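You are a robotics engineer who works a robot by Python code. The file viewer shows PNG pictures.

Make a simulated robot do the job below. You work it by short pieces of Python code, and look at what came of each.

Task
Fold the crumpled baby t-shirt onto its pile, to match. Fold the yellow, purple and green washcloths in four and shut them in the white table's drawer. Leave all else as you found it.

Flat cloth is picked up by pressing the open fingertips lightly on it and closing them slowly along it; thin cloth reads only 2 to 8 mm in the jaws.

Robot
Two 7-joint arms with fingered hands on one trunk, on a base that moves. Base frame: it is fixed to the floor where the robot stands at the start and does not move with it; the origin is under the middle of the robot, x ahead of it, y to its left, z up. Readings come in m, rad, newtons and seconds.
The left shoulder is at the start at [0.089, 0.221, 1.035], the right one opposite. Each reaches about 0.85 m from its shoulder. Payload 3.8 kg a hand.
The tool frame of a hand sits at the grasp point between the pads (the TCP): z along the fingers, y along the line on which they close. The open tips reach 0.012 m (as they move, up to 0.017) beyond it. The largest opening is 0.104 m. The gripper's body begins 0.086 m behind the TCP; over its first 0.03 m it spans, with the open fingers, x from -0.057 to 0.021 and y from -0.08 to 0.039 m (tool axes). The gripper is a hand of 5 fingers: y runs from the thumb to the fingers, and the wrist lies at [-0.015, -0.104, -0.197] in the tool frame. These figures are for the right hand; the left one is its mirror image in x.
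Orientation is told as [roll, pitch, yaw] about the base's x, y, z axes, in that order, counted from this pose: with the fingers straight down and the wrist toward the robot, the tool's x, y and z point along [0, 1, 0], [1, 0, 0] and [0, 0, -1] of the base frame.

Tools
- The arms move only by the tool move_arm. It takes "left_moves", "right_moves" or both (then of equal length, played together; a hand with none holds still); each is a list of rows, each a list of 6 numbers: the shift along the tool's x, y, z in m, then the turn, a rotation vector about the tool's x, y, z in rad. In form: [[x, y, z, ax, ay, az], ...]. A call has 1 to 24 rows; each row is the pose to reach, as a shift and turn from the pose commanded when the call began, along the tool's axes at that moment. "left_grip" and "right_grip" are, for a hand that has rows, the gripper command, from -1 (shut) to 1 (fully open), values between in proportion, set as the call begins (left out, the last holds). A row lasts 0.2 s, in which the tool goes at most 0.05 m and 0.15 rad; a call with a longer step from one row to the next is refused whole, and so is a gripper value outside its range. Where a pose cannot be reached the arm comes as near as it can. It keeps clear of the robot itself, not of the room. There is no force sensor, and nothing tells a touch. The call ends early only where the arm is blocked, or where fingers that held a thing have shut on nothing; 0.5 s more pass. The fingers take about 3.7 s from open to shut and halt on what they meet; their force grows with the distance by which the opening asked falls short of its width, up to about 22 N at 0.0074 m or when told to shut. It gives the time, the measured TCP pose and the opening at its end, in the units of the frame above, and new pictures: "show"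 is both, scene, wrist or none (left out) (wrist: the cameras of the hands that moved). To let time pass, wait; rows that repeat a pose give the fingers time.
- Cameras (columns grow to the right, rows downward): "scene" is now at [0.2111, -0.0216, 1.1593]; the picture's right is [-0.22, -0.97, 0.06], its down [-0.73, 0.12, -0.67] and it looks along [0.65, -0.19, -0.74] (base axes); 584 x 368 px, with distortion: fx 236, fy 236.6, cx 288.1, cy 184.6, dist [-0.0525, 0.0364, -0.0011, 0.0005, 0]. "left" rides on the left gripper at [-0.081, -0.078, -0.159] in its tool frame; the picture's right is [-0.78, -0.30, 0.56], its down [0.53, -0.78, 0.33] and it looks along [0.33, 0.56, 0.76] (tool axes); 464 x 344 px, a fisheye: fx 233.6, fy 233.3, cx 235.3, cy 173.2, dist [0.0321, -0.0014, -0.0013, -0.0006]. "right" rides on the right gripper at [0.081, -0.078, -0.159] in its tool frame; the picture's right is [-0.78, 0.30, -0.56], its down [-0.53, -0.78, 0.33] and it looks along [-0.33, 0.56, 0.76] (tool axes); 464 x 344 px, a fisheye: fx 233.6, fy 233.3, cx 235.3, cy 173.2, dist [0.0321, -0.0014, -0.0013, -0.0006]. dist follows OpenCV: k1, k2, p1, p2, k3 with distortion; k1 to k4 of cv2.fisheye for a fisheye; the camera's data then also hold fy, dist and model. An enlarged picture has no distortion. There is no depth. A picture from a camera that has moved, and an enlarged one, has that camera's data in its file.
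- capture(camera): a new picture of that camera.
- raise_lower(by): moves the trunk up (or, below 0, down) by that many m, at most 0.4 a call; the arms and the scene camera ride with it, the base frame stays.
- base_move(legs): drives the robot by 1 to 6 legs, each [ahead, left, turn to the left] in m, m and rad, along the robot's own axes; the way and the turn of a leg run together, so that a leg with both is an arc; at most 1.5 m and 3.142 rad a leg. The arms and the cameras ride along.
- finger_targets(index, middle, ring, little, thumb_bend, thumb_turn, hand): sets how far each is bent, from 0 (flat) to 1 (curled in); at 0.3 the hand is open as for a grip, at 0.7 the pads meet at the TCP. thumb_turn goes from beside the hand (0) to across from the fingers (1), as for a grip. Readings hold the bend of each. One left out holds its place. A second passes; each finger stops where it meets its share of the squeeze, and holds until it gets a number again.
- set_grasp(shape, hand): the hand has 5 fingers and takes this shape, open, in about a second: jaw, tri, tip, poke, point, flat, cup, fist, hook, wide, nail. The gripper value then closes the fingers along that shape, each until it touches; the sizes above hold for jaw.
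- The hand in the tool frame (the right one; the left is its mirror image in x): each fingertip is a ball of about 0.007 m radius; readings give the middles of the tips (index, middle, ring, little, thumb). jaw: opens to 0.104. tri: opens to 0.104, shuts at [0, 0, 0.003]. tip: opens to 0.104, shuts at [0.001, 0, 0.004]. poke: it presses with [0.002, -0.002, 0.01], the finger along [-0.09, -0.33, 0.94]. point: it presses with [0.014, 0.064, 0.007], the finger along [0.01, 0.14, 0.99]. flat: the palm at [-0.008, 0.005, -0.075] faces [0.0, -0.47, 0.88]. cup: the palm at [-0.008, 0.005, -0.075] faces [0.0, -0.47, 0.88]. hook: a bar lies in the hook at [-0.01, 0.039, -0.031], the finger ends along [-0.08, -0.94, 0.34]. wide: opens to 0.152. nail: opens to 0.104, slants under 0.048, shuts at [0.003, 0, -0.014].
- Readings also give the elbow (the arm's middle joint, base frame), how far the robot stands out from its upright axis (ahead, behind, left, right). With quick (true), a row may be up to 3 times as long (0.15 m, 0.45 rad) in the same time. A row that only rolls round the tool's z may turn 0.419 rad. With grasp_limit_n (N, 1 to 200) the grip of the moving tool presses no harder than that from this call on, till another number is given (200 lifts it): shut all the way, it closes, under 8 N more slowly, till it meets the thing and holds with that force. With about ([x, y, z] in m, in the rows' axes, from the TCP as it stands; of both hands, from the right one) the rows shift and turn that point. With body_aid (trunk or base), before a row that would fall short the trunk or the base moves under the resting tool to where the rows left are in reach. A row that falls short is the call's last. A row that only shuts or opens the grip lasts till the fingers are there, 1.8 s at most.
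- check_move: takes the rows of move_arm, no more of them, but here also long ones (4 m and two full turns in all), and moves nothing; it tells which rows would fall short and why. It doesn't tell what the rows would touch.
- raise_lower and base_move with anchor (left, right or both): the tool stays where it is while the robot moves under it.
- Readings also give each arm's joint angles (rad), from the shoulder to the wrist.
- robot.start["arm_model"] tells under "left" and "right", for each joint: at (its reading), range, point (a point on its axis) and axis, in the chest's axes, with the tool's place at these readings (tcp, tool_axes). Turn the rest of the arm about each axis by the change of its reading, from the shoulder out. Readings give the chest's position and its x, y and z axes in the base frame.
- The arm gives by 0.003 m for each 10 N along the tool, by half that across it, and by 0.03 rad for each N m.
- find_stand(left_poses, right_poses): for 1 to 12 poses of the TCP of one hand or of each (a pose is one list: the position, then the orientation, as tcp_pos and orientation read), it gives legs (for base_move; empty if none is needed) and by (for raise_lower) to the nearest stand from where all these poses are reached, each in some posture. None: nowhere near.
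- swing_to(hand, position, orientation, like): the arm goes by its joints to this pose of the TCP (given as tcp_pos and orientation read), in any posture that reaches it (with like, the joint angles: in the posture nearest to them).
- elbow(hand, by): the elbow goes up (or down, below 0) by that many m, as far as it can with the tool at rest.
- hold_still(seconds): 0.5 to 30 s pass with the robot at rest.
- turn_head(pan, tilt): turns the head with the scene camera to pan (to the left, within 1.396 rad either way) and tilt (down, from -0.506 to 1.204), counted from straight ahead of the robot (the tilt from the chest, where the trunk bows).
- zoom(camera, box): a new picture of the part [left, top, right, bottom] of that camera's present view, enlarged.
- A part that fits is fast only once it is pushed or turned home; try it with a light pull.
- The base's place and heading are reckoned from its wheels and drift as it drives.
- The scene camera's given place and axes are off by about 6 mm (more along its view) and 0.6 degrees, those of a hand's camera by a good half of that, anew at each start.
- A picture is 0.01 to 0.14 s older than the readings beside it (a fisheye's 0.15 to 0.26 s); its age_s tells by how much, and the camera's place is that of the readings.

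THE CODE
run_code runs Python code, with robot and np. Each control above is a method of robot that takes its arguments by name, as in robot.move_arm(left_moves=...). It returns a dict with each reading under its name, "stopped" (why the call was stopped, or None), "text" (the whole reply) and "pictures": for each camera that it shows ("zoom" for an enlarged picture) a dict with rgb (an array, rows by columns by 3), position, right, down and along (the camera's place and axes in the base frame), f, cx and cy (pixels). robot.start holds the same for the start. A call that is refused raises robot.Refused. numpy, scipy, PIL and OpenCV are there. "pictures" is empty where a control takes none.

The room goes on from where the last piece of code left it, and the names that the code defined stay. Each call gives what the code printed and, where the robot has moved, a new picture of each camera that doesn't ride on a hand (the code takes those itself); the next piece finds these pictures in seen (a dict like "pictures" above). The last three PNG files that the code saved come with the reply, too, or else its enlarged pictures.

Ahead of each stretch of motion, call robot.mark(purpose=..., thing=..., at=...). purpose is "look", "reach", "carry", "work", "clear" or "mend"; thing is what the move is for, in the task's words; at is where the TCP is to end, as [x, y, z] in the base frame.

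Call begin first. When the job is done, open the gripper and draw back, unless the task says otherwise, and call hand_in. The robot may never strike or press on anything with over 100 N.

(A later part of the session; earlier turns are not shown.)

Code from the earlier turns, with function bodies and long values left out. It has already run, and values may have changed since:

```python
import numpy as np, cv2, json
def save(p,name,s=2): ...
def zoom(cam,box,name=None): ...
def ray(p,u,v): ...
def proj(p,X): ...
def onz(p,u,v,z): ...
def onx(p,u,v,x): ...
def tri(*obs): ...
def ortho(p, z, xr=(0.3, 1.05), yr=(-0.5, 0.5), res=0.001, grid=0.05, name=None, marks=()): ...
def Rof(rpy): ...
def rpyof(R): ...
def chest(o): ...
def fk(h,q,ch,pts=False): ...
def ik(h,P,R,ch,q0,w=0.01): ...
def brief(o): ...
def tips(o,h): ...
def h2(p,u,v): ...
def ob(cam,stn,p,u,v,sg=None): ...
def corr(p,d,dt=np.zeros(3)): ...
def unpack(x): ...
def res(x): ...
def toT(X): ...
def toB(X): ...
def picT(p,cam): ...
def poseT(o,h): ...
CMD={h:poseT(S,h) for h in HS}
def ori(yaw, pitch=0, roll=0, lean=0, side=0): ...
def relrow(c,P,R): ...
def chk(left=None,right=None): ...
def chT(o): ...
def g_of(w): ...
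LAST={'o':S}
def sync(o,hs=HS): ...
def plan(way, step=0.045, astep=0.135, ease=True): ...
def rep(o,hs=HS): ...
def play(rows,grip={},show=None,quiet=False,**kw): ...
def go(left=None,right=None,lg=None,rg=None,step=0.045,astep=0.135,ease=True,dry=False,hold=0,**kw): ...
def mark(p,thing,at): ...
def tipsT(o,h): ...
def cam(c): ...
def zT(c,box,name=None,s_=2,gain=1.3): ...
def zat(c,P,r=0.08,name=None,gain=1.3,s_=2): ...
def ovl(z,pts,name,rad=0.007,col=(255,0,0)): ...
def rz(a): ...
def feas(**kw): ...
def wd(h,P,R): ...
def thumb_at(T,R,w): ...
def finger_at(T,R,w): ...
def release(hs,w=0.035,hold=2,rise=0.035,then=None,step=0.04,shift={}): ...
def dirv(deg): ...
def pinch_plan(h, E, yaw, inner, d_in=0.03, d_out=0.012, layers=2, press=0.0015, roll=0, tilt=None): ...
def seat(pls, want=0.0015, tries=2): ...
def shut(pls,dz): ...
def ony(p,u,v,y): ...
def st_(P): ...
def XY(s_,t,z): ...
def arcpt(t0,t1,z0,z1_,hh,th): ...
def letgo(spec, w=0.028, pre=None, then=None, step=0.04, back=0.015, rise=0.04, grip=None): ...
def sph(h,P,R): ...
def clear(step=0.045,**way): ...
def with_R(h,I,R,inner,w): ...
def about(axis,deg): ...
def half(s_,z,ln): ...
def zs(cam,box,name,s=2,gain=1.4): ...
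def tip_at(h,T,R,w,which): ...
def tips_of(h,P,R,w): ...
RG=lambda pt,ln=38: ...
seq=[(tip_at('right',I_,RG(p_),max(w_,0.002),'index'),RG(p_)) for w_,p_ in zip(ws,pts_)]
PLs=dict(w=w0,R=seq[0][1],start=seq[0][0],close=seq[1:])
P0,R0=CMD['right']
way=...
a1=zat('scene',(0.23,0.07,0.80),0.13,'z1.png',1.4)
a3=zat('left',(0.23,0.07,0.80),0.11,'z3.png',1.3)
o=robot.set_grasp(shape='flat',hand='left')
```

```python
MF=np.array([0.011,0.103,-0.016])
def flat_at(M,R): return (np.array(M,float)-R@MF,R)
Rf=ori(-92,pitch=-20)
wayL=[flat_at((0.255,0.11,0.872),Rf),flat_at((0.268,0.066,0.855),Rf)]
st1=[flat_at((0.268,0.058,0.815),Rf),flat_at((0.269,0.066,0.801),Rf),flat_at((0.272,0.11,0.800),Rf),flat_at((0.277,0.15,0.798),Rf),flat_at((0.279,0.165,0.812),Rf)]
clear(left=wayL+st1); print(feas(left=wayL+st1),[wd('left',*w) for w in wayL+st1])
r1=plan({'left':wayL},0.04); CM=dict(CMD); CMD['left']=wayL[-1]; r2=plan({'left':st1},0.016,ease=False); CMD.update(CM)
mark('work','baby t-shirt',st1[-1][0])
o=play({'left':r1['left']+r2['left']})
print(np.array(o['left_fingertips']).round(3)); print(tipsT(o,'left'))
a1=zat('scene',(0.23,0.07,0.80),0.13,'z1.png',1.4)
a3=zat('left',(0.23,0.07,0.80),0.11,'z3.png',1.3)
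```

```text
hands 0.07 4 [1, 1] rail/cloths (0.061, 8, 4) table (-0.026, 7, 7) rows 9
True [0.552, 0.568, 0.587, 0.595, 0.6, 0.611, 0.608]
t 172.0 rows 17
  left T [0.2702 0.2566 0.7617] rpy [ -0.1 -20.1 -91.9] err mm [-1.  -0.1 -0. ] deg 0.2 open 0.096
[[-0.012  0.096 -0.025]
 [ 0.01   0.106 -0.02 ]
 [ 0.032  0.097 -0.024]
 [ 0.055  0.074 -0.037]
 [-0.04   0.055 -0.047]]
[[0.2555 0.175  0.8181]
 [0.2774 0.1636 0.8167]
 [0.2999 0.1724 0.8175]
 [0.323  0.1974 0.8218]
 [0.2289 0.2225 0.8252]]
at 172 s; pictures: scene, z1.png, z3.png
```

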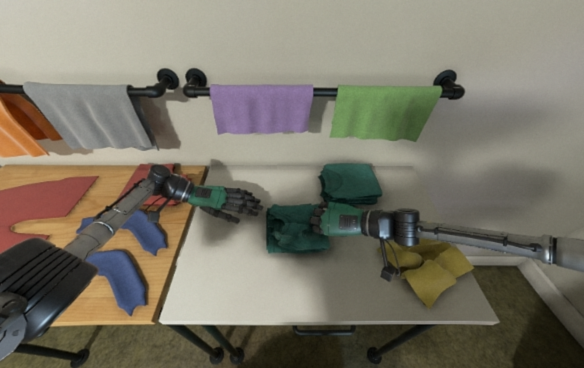

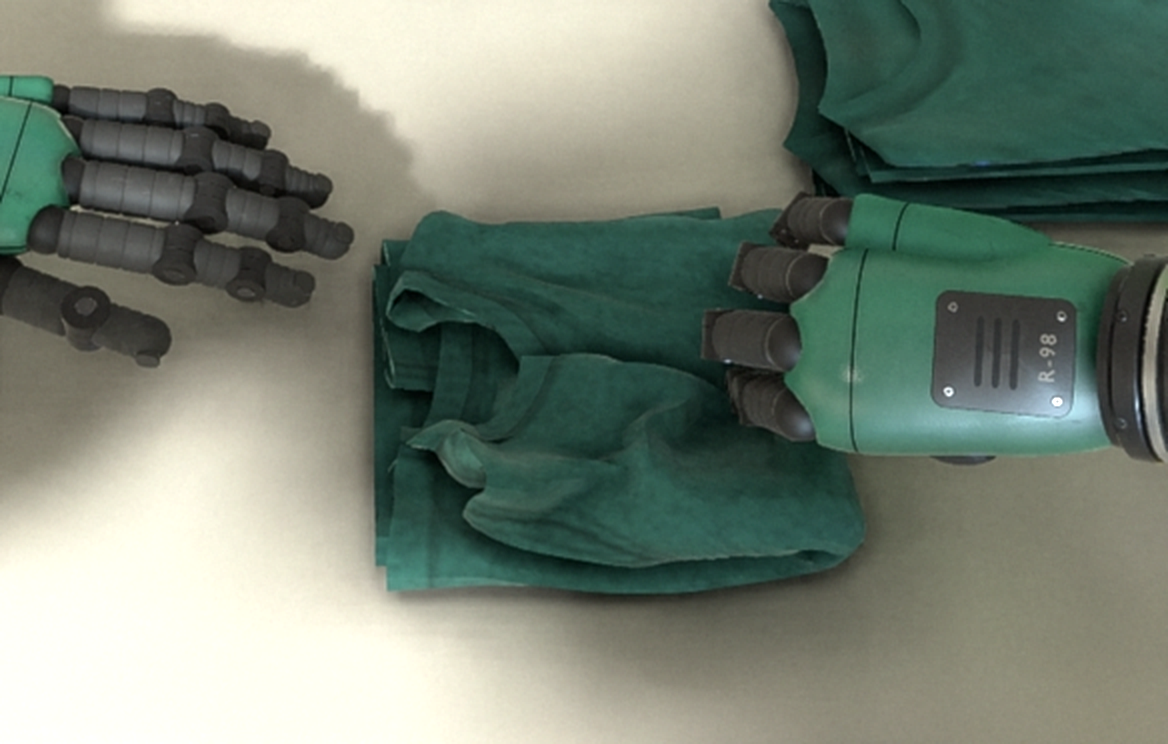

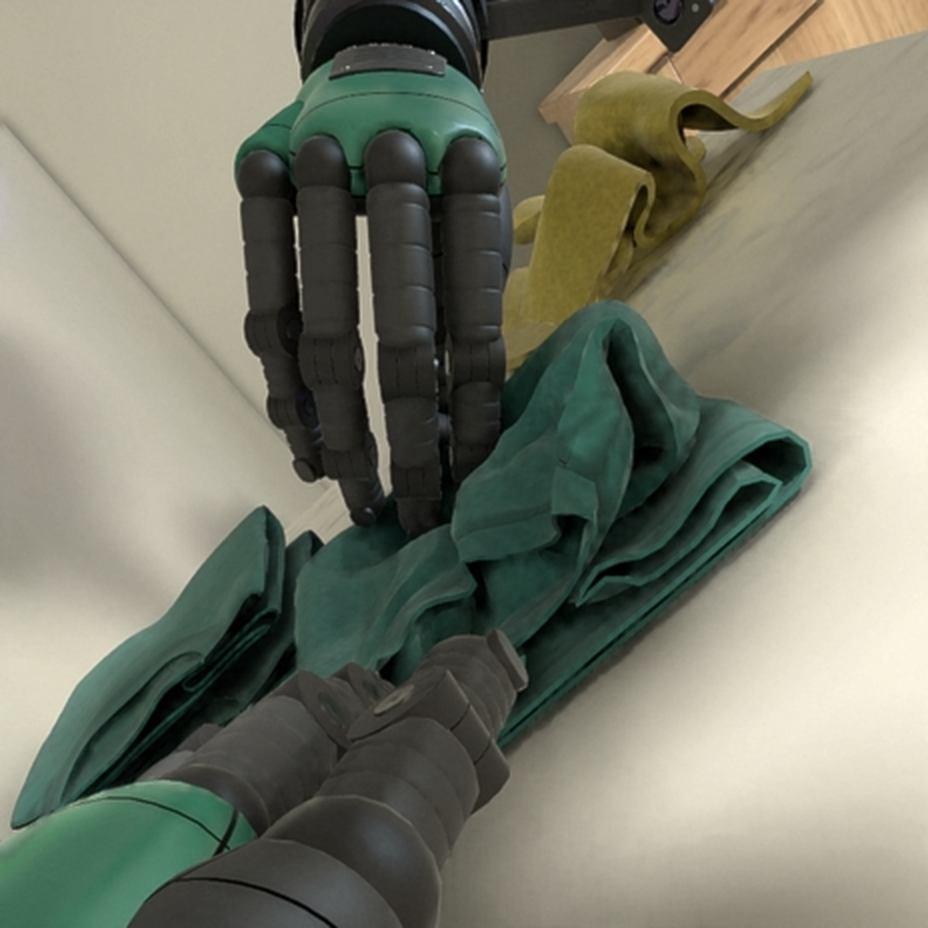

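```python
MF=np.array([0.010,0.106,-0.020])
Rf2=ori(-86,pitch=-20)
wayL=[flat_at((0.255,0.14,0.852),Rf),flat_at((0.215,0.075,0.86),Rf2)]
st2=[flat_at((0.207,0.056,0.83),Rf2),flat_at((0.199,0.058,0.806),Rf2),flat_at((0.195,0.072,0.803),Rf2),flat_at((0.188,0.11,0.802),Rf2),flat_at((0.181,0.15,0.800),Rf2),flat_at((0.179,0.165,0.815),Rf2),flat_at((0.185,0.18,0.85),Rf2)]
print(feas(left=wayL+st2),[wd('left',*w) for w in wayL+st2])
r1=plan({'left':wayL},0.04); CM=dict(CMD); CMD['left']=wayL[-1]; r2=plan({'left':st2},0.018,ease=False); CMD.update(CM)
mark('work','baby t-shirt',st2[-1][0])
o=play({'left':r1['left']+r2['left']})
a1=zat('scene',(0.23,0.07,0.80),0.13,'z1.png',1.4)
a3=zat('left',(0.23,0.07,0.80),0.11,'z3.png',1.3)
a2=zat('right',(0.21,0.07,0.80),0.11,'z2.png',1.3)
```

```text
True [0.568, 0.498, 0.507, 0.514, 0.513, 0.511, 0.513, 0.505, 0.495]
t 176.1 rows 18
  left T [0.1677 0.2721 0.7945] rpy [  0.1 -20.  -86.1] err mm [-0.8  0.3 -0.5] deg 0.1 open 0.0
at 176 s; pictures: scene, z1.png, z3.png, z2.png
```

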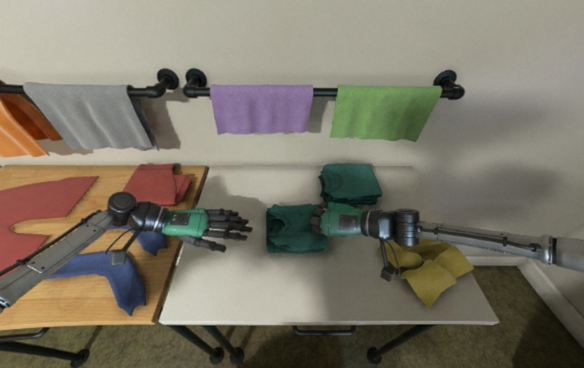

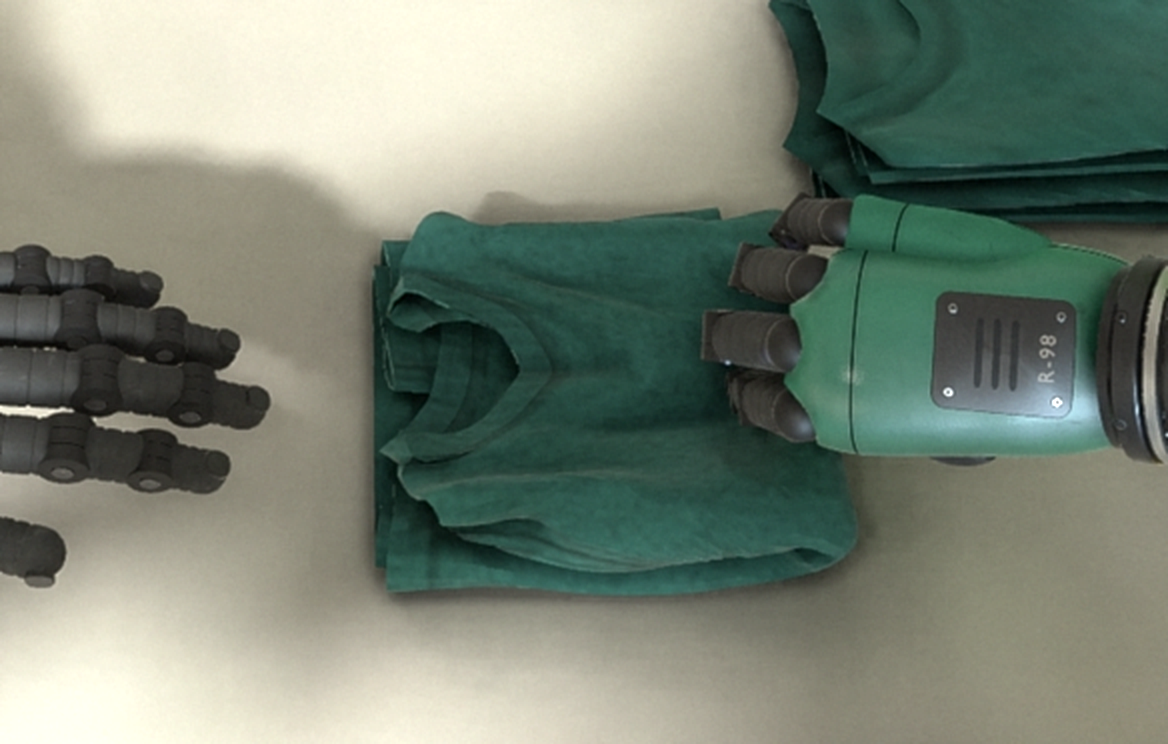

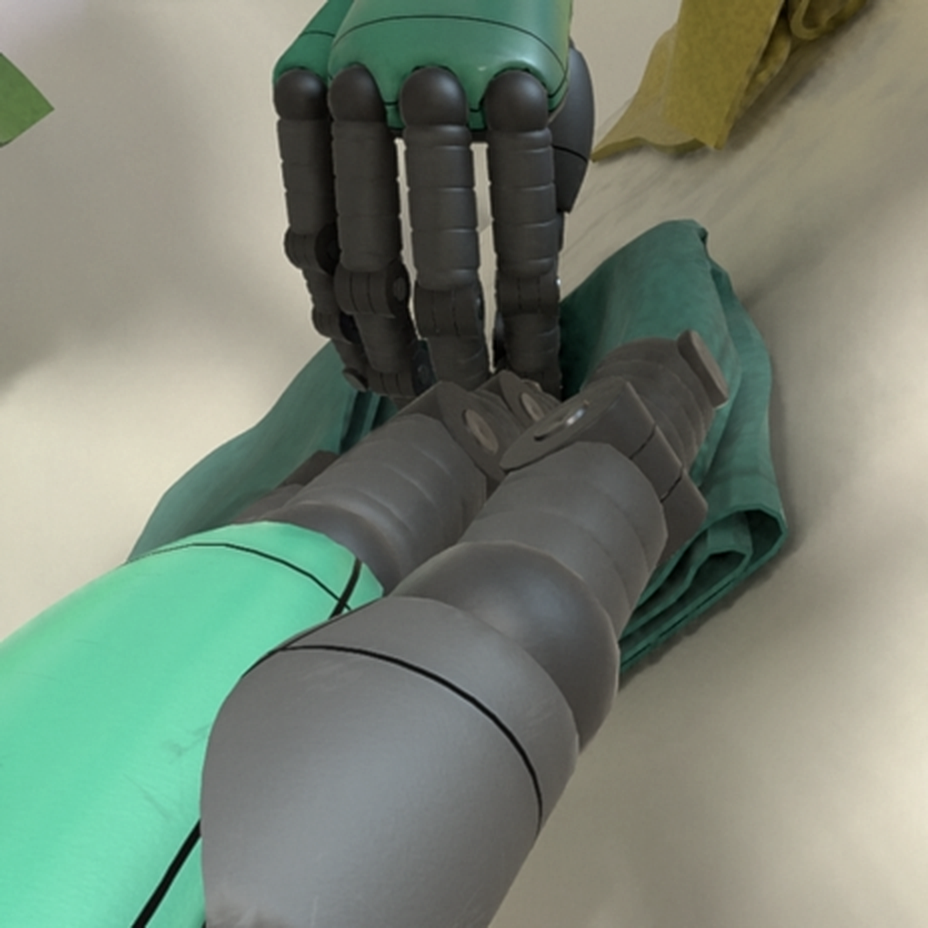

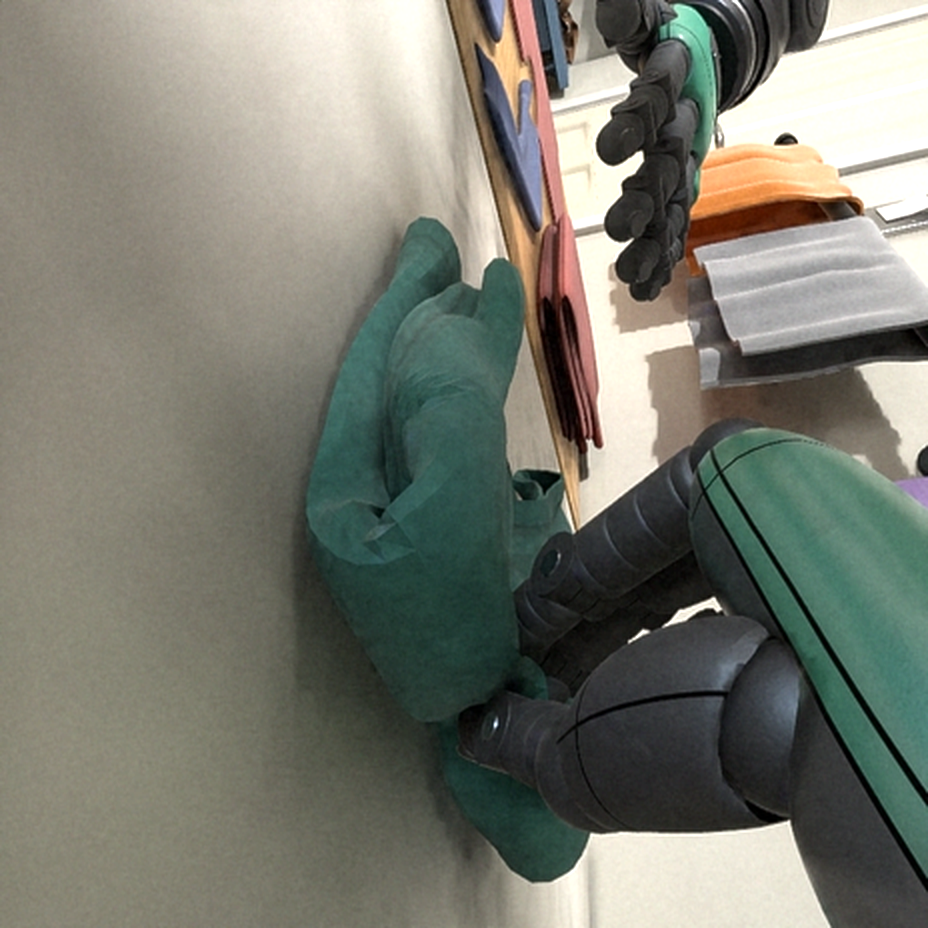

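```python
P0,R0=CMD['right']; Rc_=R0.copy()
way=[((0.232,0.014,0.85),R0),((0.238,0.025,0.90),R0),((0.26,0.025,0.945),R0)]
clear(right=way); assert feas(right=way)
mark('carry','baby t-shirt',(0.387,-0.158,0.84))
o=go(right=way,step=0.03)
a1=zat('scene',(0.26,0.04,0.88),0.13,'z1.png',1.4)
a3=zat('left',(0.26,0.04,0.88),0.12,'z3.png',1.3)
a2=zat('right',(0.26,0.04,0.88),0.11,'z2.png',1.3)
```

```text
hands 0.176 0 [1, 1] rail/cloths (0.123, 4, 8) table (0.022, 4, 7) rows 5
t 178.1 rows 6
  right T [0.2606 0.0246 0.9452] rpy [-40.  -17.2  98.5] err mm [ 0.6 -0.4  0.2] deg 0.5 open 0.0
at 179 s; pictures: scene, z1.png, z3.png, z2.png
```

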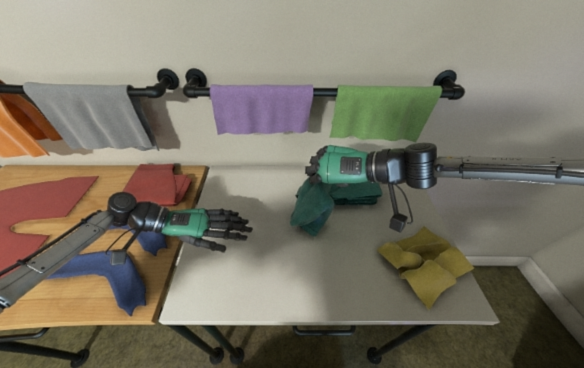

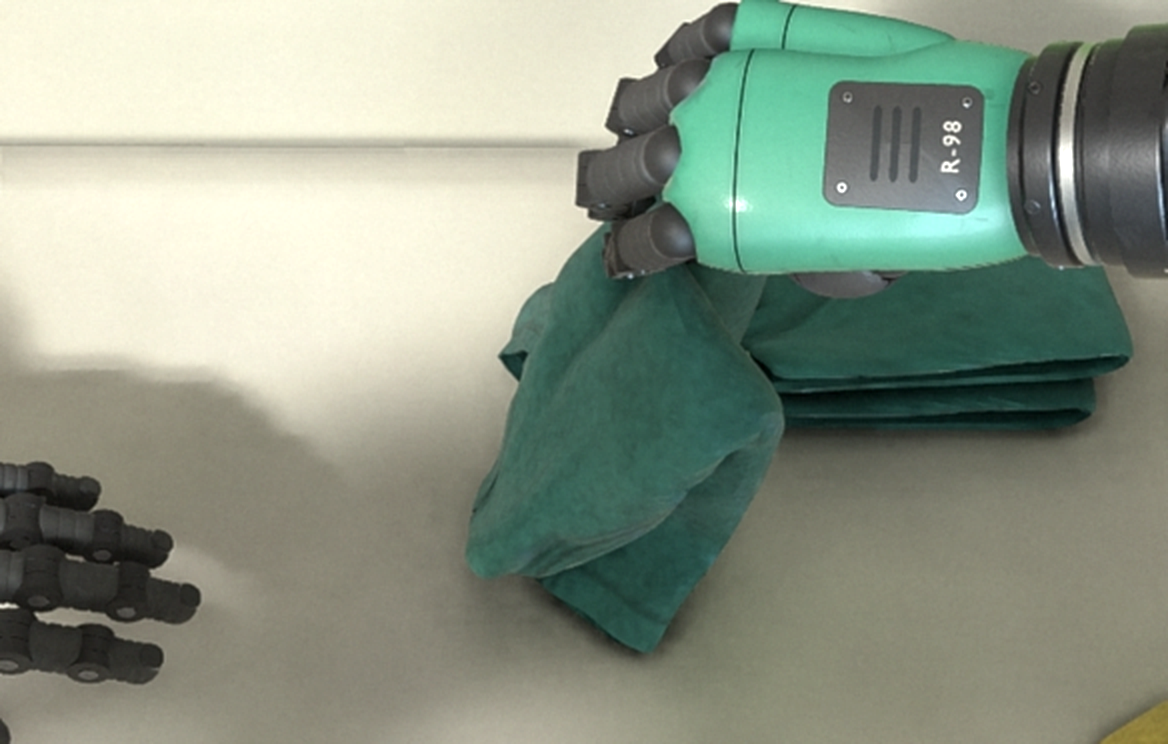

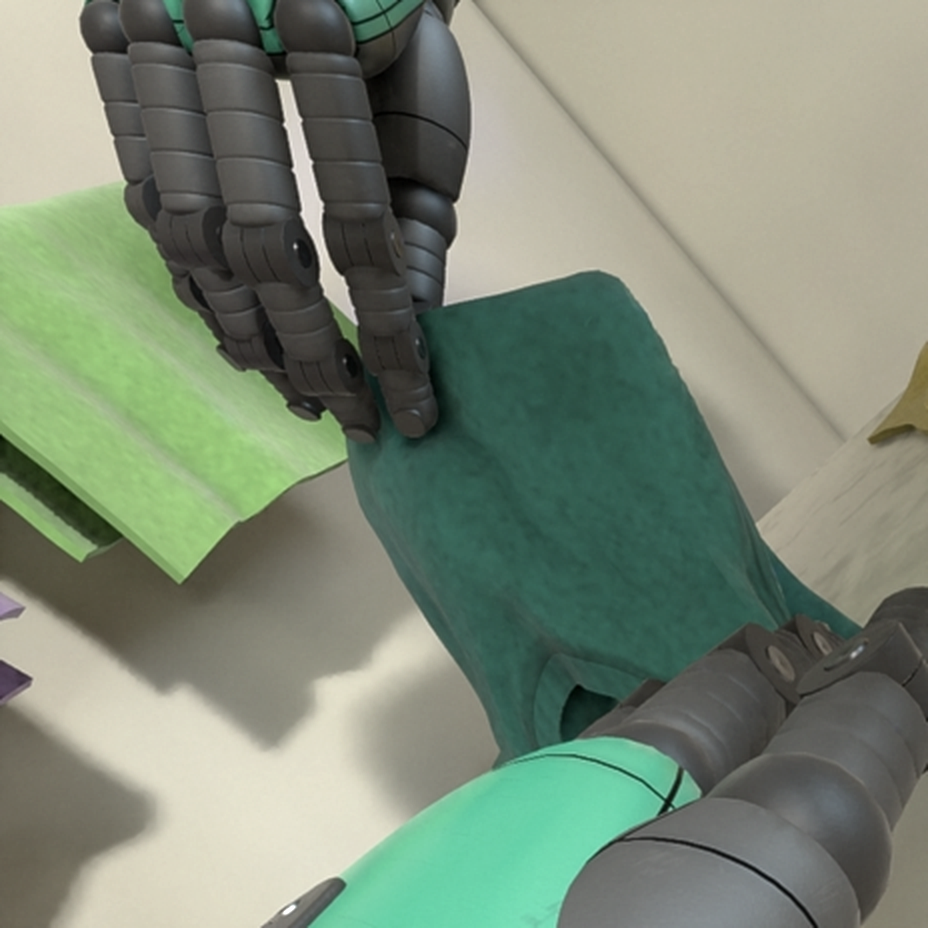

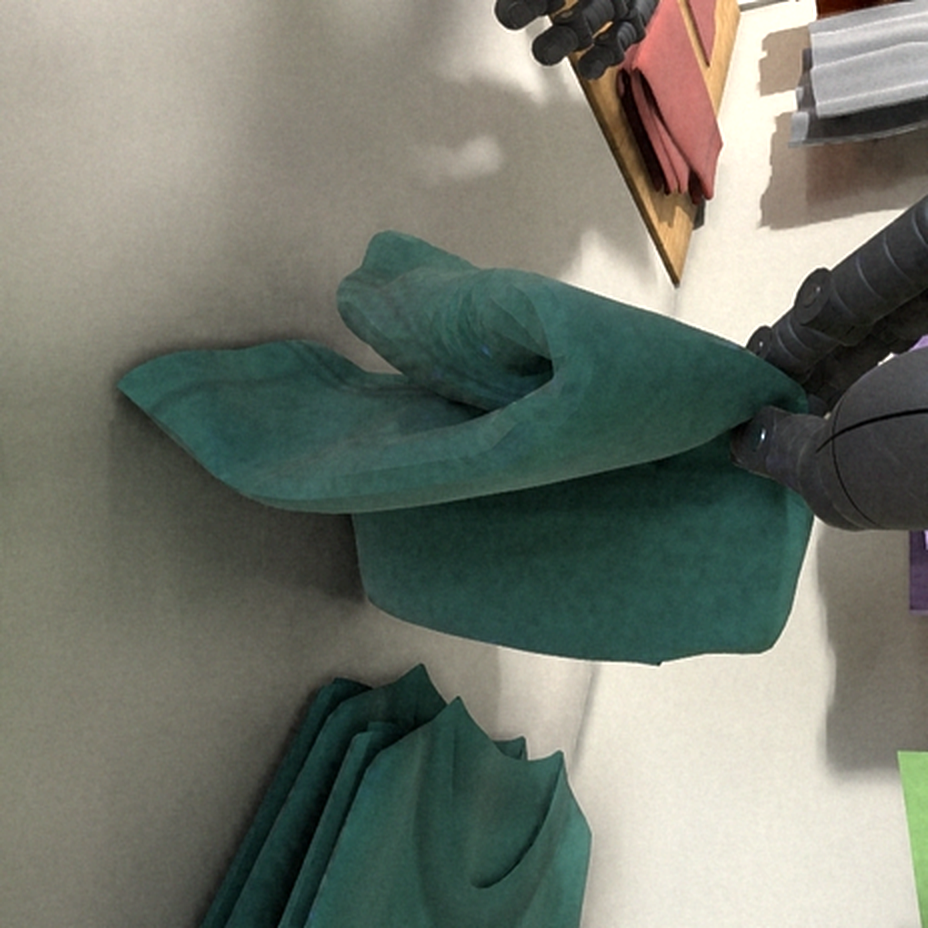

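```python
print('near hem',tri((a1,648,652),(a2,120,387)))
print('near shoulder',tri((a1,480,572),(a2,385,237)))
print('near fold corner',tri((a1,780,415),(a2,552,365),(a3,603,272)))
for u_ in (0.29,0.31,0.33): print('far hem',onx(a2,368,598,u_),'far fold',onx(a2,775,650,u_))
R0=Rc_
Rl=lambda pt,ln=38,y0=86: ori(y0,pitch=pt,lean=ln)
for z_ in (0.985,0.97):
  for ln in (38,45):
    way=[((0.30,0.02,z_),Rl(-19,ln)),((0.36,0.0,z_),Rl(-19,ln)),((0.385,-0.02,z_-0.02),Rl(-19,ln)),((0.387,-0.09,0.89),Rl(-19,ln)),((0.387,-0.158,0.84),Rl(-19,38))]
    clear(right=way,step=0.02); print(z_,ln,feas(right=way),[wd('right',np.array(w[0]),w[1]) for w in way])
```

```text
near hem (array([0.2038, 0.0144, 0.7846]), array([0.001, 0.001]))
near shoulder (array([0.2111, 0.0776, 0.8251]), array([0.0015, 0.0015]))
near fold corner (array([ 0.1999, -0.0115,  0.9239]), array([0.0044, 0.0064, 0.0028]))
far hem [ 0.29   -0.0042  0.8056] far fold [ 0.29   -0.0268  0.9406]
far hem [0.31   0.0059 0.7848] far fold [ 0.31   -0.0192  0.9353]
far hem [0.33   0.0161 0.764 ] far fold [ 0.33   -0.0116  0.93  ]
hands 0.216 0 [1, 1] rail/cloths (-0.003, 8, 8) table (0.022, 18, 7) rows 19
0.985 38 True [0.453, 0.513, 0.542, 0.575, 0.611]
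hands 0.216 0 [1, 1] rail/cloths (-0.002, 8, 8) table (0.022, 18, 7) rows 19
0.985 45 True [0.442, 0.501, 0.531, 0.566, 0.611]
hands 0.216 0 [1, 1] rail/cloths (-0.001, 11, 9) table (0.022, 17, 7) rows 18
0.97 38 True [0.456, 0.516, 0.546, 0.575, 0.611]
hands 0.215 0 [1, 1] rail/cloths (0.0, 7, 8) table (0.022, 17, 7) rows 18
0.97 45 True [0.446, 0.504, 0.535, 0.566, 0.611]
at 180 s; pictures: scene
```

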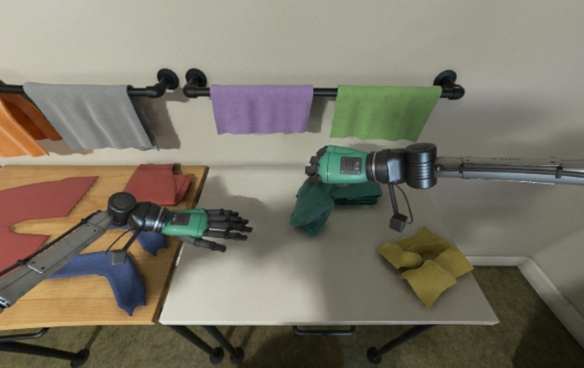

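```python
mark('carry','baby t-shirt',(0.387,-0.158,0.84))
o=go(right=[((0.265,0.07,0.992),Rl(-28,45))],left=[flat_at((0.20,0.24,0.90),ori(-65,pitch=-20))],step=0.04)
o=robot.base_move(legs=[[0.005,-0.088,0.008]]); LAST['o']=o; sync(o); brief(o); rep(o)
print(chT(o)[0])
a1=zat('scene',(0.30,-0.05,0.88),0.16,'z1.png',1.4)
a3=zat('left',(0.28,-0.02,0.90),0.12,'z3.png',1.3)
a2=zat('right',(0.28,-0.02,0.90),0.12,'z2.png',1.3)
```

```text
t 181.2 rows 4
  left T [0.1511 0.3202 0.8444] rpy [  0.1 -19.9 -64.9] err mm [-0.6  0.3 -0.6] deg 0.2 open 0.0
  right T [0.2658 0.0701 0.9924] rpy [-49.5 -22.1 107.8] err mm [0.8 0.1 0.4] deg 0.3 open 0.0
t 183.0 stopped None
  left [0.5747, 0.2316, 0.8444] [0.002, -0.349, -0.866] open 0.0 q [0.044, 1.213, -0.354, 1.857, 2.08, -0.728, -1.286]
  right [0.7517, 0.0212, 0.9926] [-0.864, -0.386, 2.148] open 0.0 q [1.632, 0.897, -1.887, 1.819, 0.099, 0.265, 0.476]
  base [0.2353, -0.1056, 0.261] chest [0.2294, -0.1042, 1.2061] [0.9628, 0.2564, -0.0857] trunk [-0.277, 0.179]
  left T [0.1534 0.2349 0.8444] rpy [  0.1 -20.  -64.6] err mm [0. 0. 0.] deg 0.0 open 0.0
  right T [ 0.2698 -0.0142  0.9926] rpy [-49.5 -22.1 108.1] err mm [0. 0. 0.] deg 0.0 open 0.0
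[-0.2671 -0.      1.2061]
at 184 s; pictures: scene, z1.png, z3.png, z2.png
```

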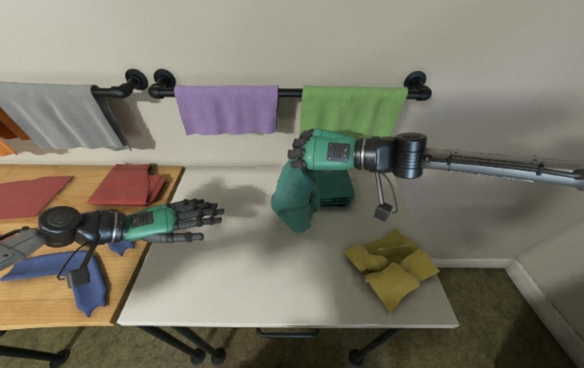

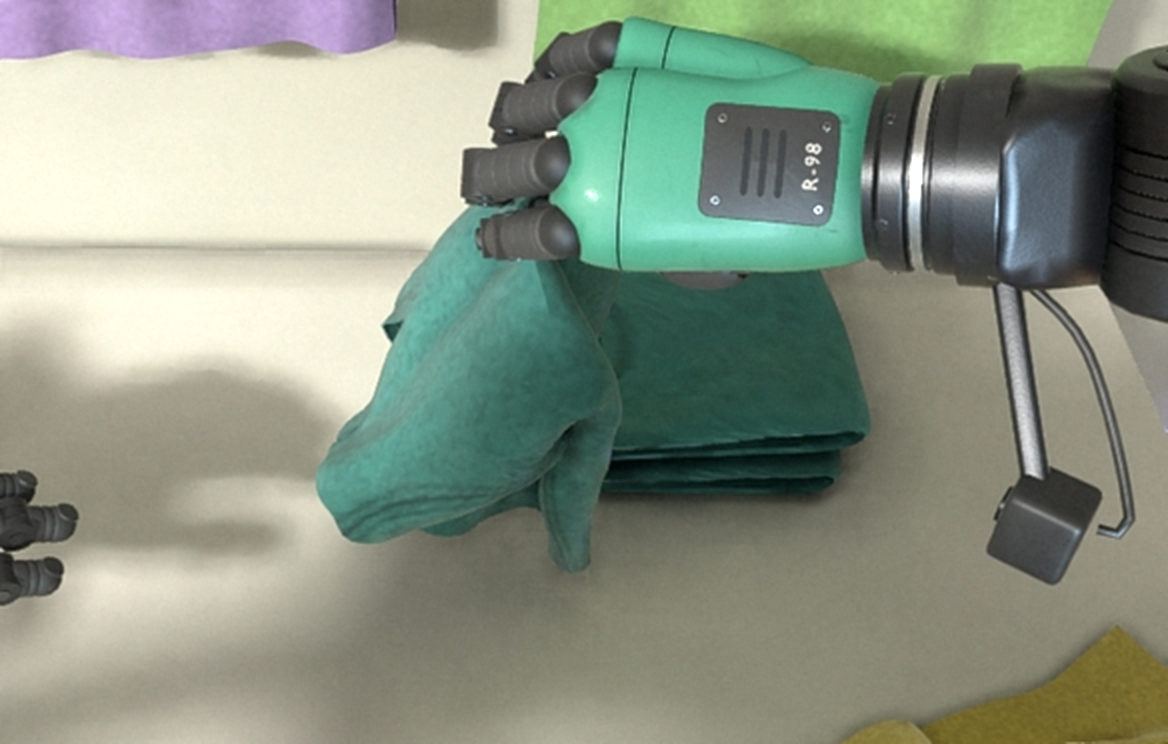

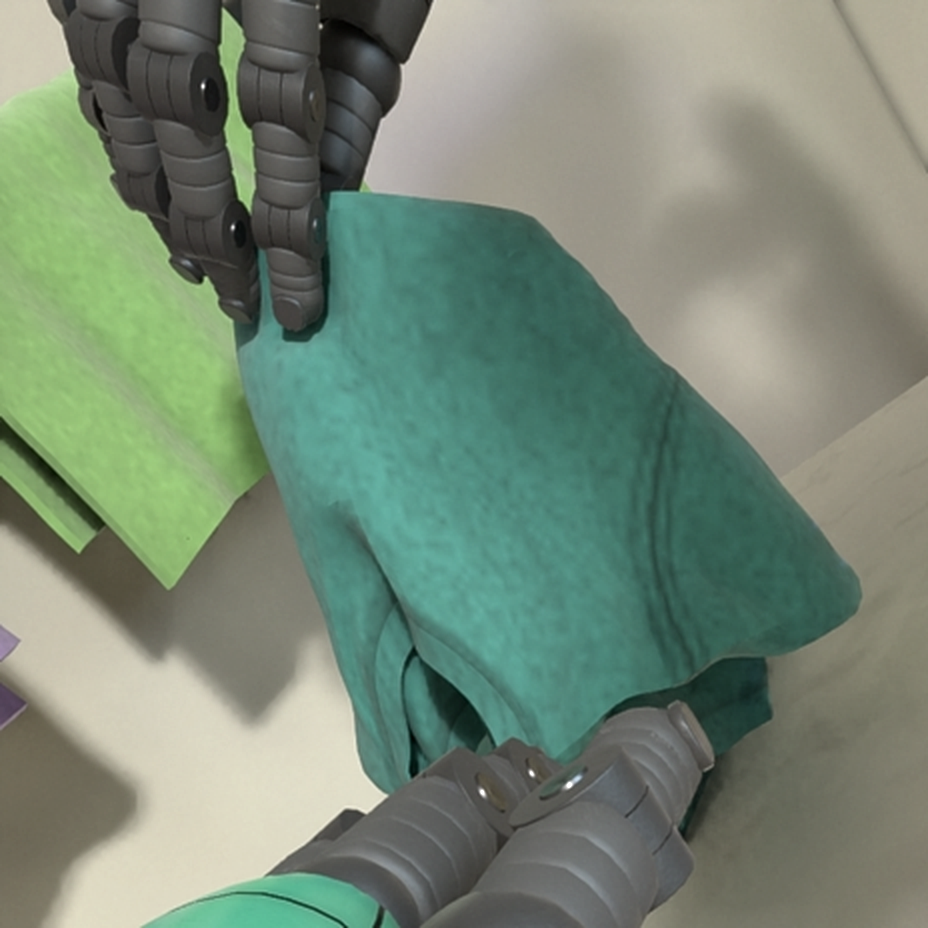

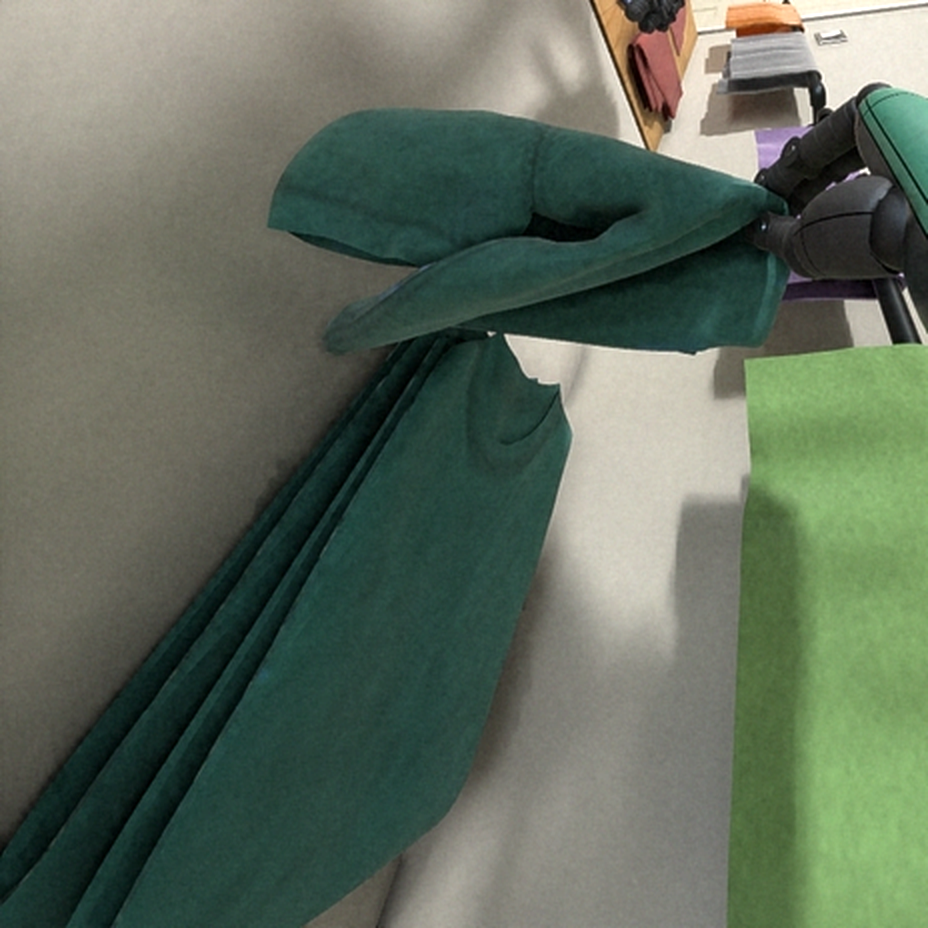

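```python
print('sleeve tip',tri((a1,350,540),(a2,270,228),(a3,860,595)))
print('sleeve tip b',tri((a1,320,480),(a2,350,115)))
print('hem near',tri((a1,570,570),(a2,330,345),(a3,772,715)))
print('armpit',tri((a1,548,470),(a2,535,215)))
print('fold corner',tri((a1,612,385),(a3,535,217)))
b1=zat('scene',(0.24,0.0,0.89),0.075,'z1.png',1.6)
b2=zat('right',(0.25,0.01,0.88),0.075,'z2.png',1.8)
b3=zat('left',(0.25,0.02,0.87),0.09,'z3.png',1.4)
```

```text
sleeve tip (array([ 0.2129, -0.0027,  0.8309]), array([0.0603, 0.0474, 0.0246]))
sleeve tip b (array([0.2308, 0.042 , 0.8232]), array([0.0494, 0.0494]))
hem near (array([ 0.2669, -0.0524,  0.7934]), array([0.0091, 0.008 , 0.003 ]))
armpit (array([ 0.2363, -0.0301,  0.8922]), array([0.0002, 0.0002]))
fold corner (array([ 0.2227, -0.0497,  0.9568]), array([0.0002, 0.0002]))
at 187 s; pictures: z1.png, z2.png, z3.png
```

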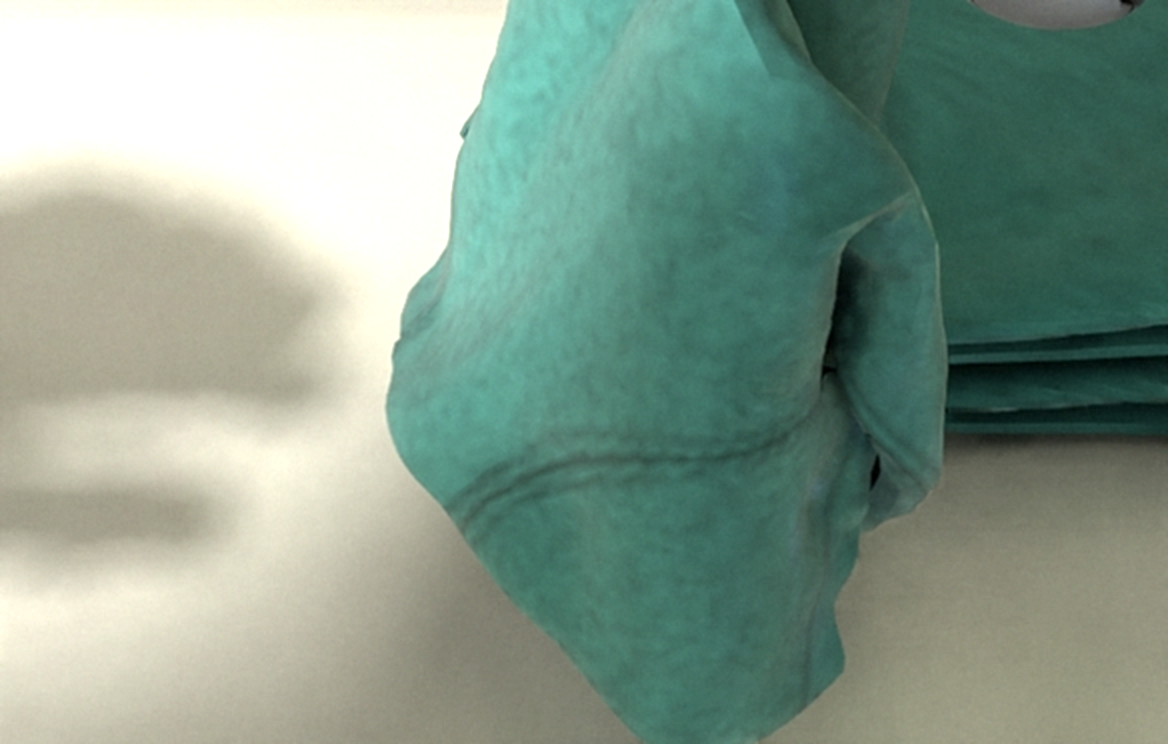

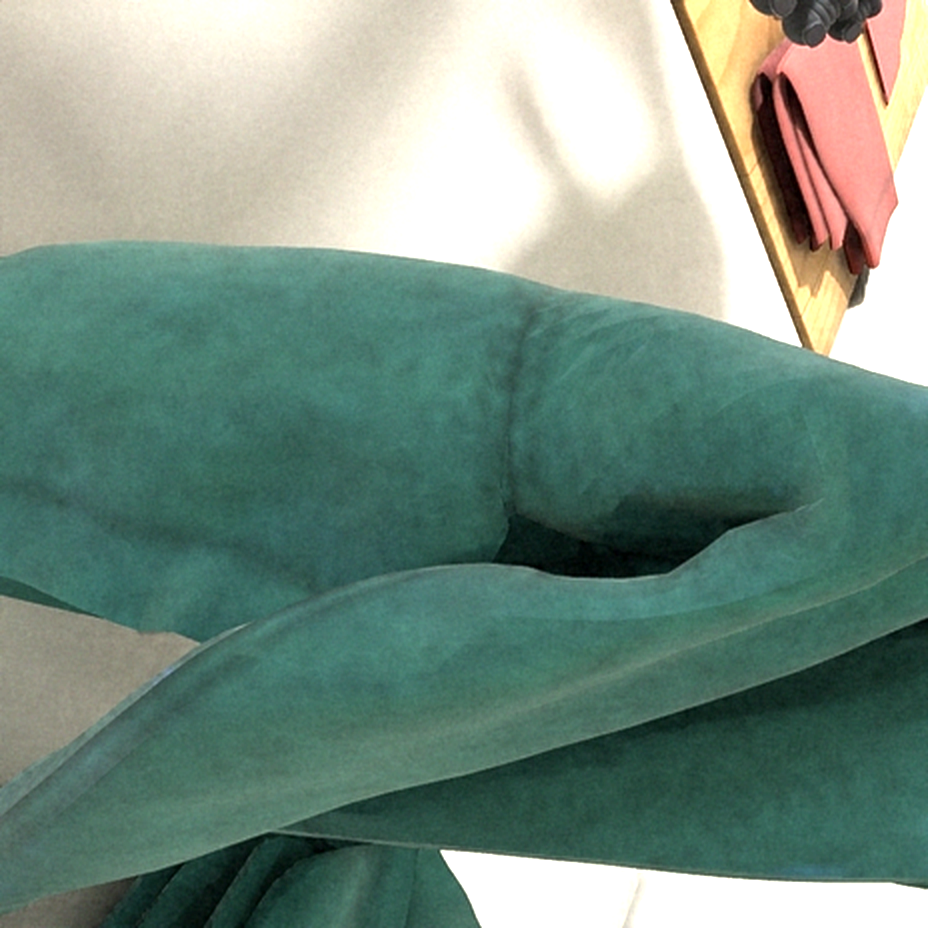

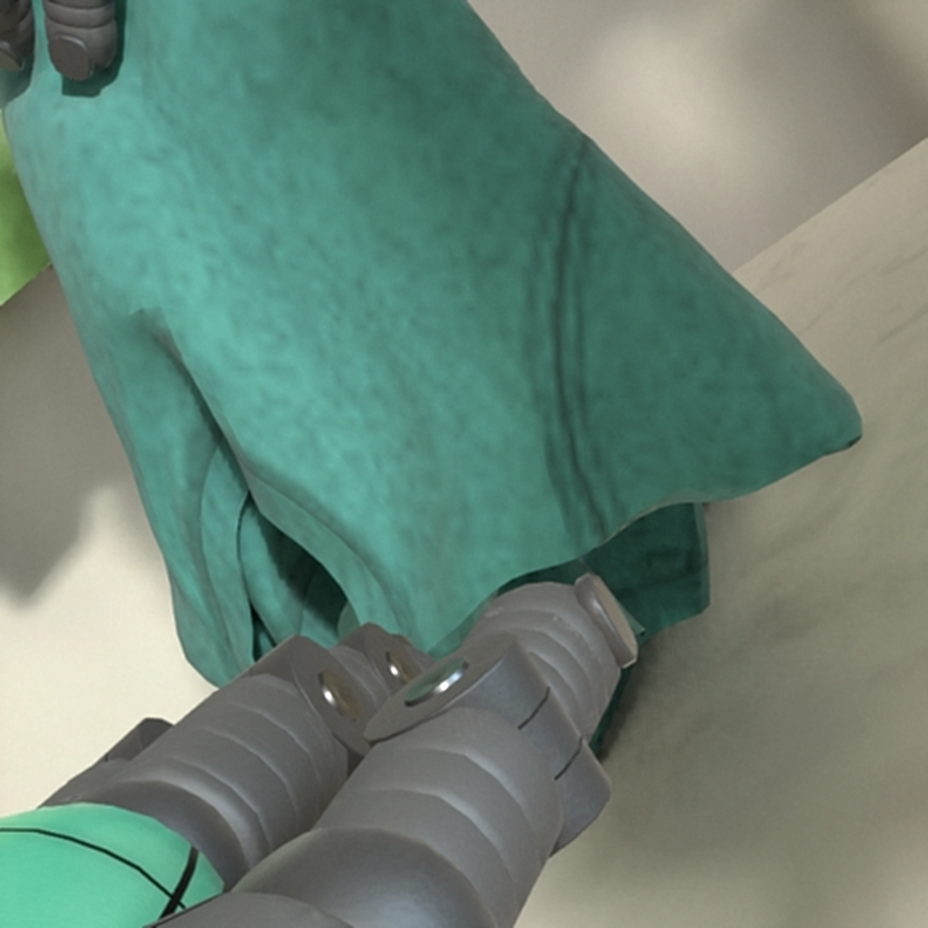

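```python
a1=zat('scene',(0.24,-0.01,0.88),0.13,'z1.png',1.5)
a2=zat('right',(0.25,-0.01,0.88),0.14,'z2.png',1.6)
a3=zat('left',(0.25,0.0,0.88),0.13,'z3.png',1.4)
```

```text
at 187 s; pictures: z1.png, z2.png, z3.png
```

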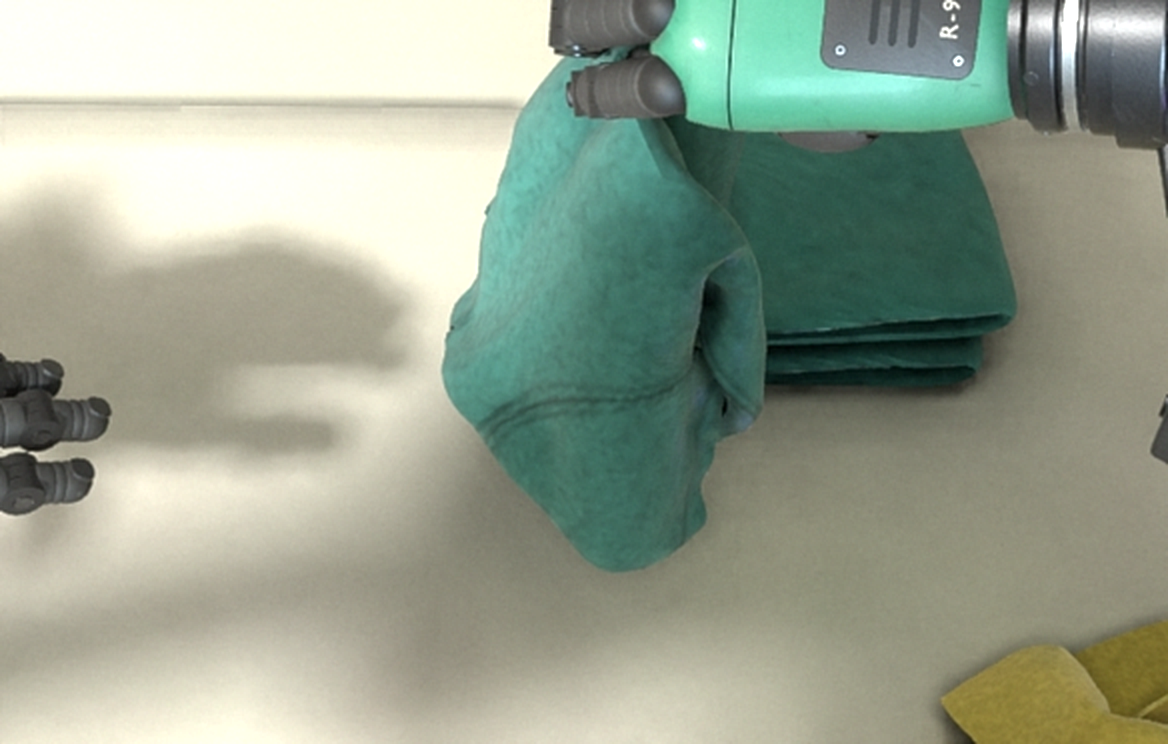

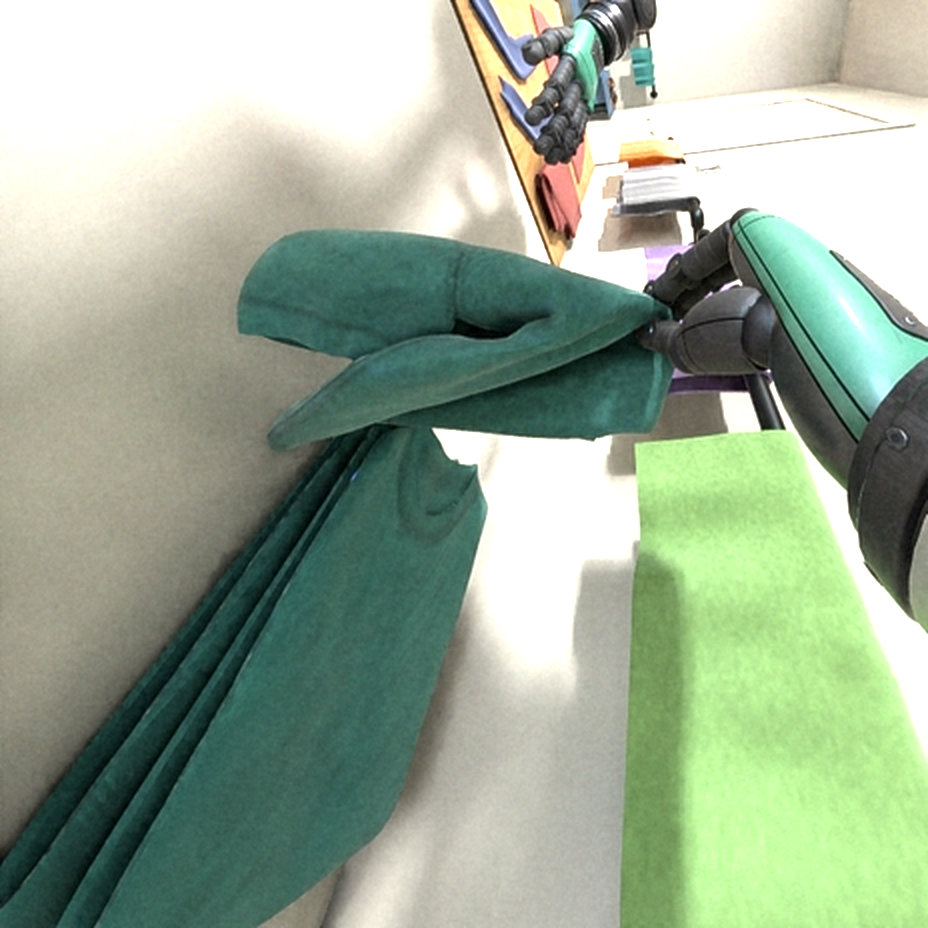

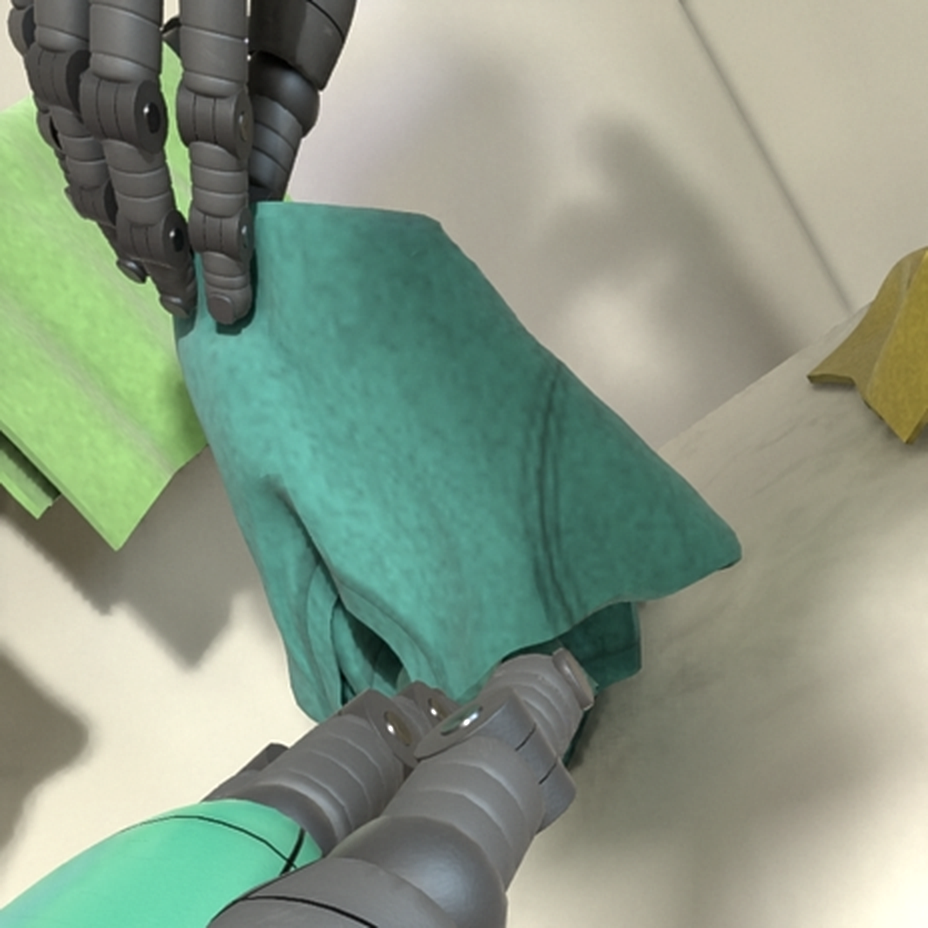

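```python
def pr(nm,*obs):
    P,e=tri(*obs); print(nm,P.round(3),(e*1000).round(1)); return P
pr('sleeve tip',(a1,620,570),(a3,741,555))
pr('sleeve tip (r)',(a1,703,525),(a2,238,332))
pr('sleeve tip3',(a3,741,555),(a2,245,275))
pr('seam top',(a1,490,440),(a3,560,632))
pr('seam mid',(a1,640,398),(a3,552,372))
pr('armpit',(a1,700,352),(a2,455,320))
pr('hem near',(a1,745,430),(a2,275,447))
pr('hem near b',(a3,640,672),(a2,275,447))
pr('fold near corner',(a1,745,243),(a3,438,220),(a2,552,320))
pr('collar front',(a1,488,210),(a3,343,605))
pr('neck point',(a1,443,370),(a3,460,700))
for u_ in (0.28,0.30,0.32): print('far fold corner',onx(a2,652,430,u_).round(3),'far hem',onx(a2,385,425,u_).round(3))
```

```text
sleeve tip [ 0.19  -0.022  0.828] [1.1 1.1]
sleeve tip (r) [ 0.21  -0.053  0.827] [1.1 1.1]
sleeve tip3 [ 0.194 -0.034  0.822] [0.4 0.4]
seam top [0.23  0.026 0.854] [1.2 1.2]
seam mid [ 0.207 -0.026  0.908] [0.4 0.4]
armpit [ 0.224 -0.047  0.908] [2.1 2.1]
hem near [ 0.262 -0.073  0.818] [0.3 0.3]
hem near b [ 0.278 -0.062  0.79 ] [2.2 2.2]
fold near corner [ 0.225 -0.057  0.956] [4.8 0.8 5.4]
collar front [0.295 0.026 0.903] [2.7 2.7]
neck point [0.262 0.045 0.858] [3.5 3.5]
far fold corner [ 0.28  -0.075  0.986] far hem [ 0.28  -0.056  0.845]
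far fold corner [ 0.3   -0.065  0.984] far hem [ 0.3   -0.043  0.823]
far fold corner [ 0.32  -0.054  0.982] far hem [ 0.32  -0.03   0.802]
at 187 s; pictures: none, as the robot has not moved
```

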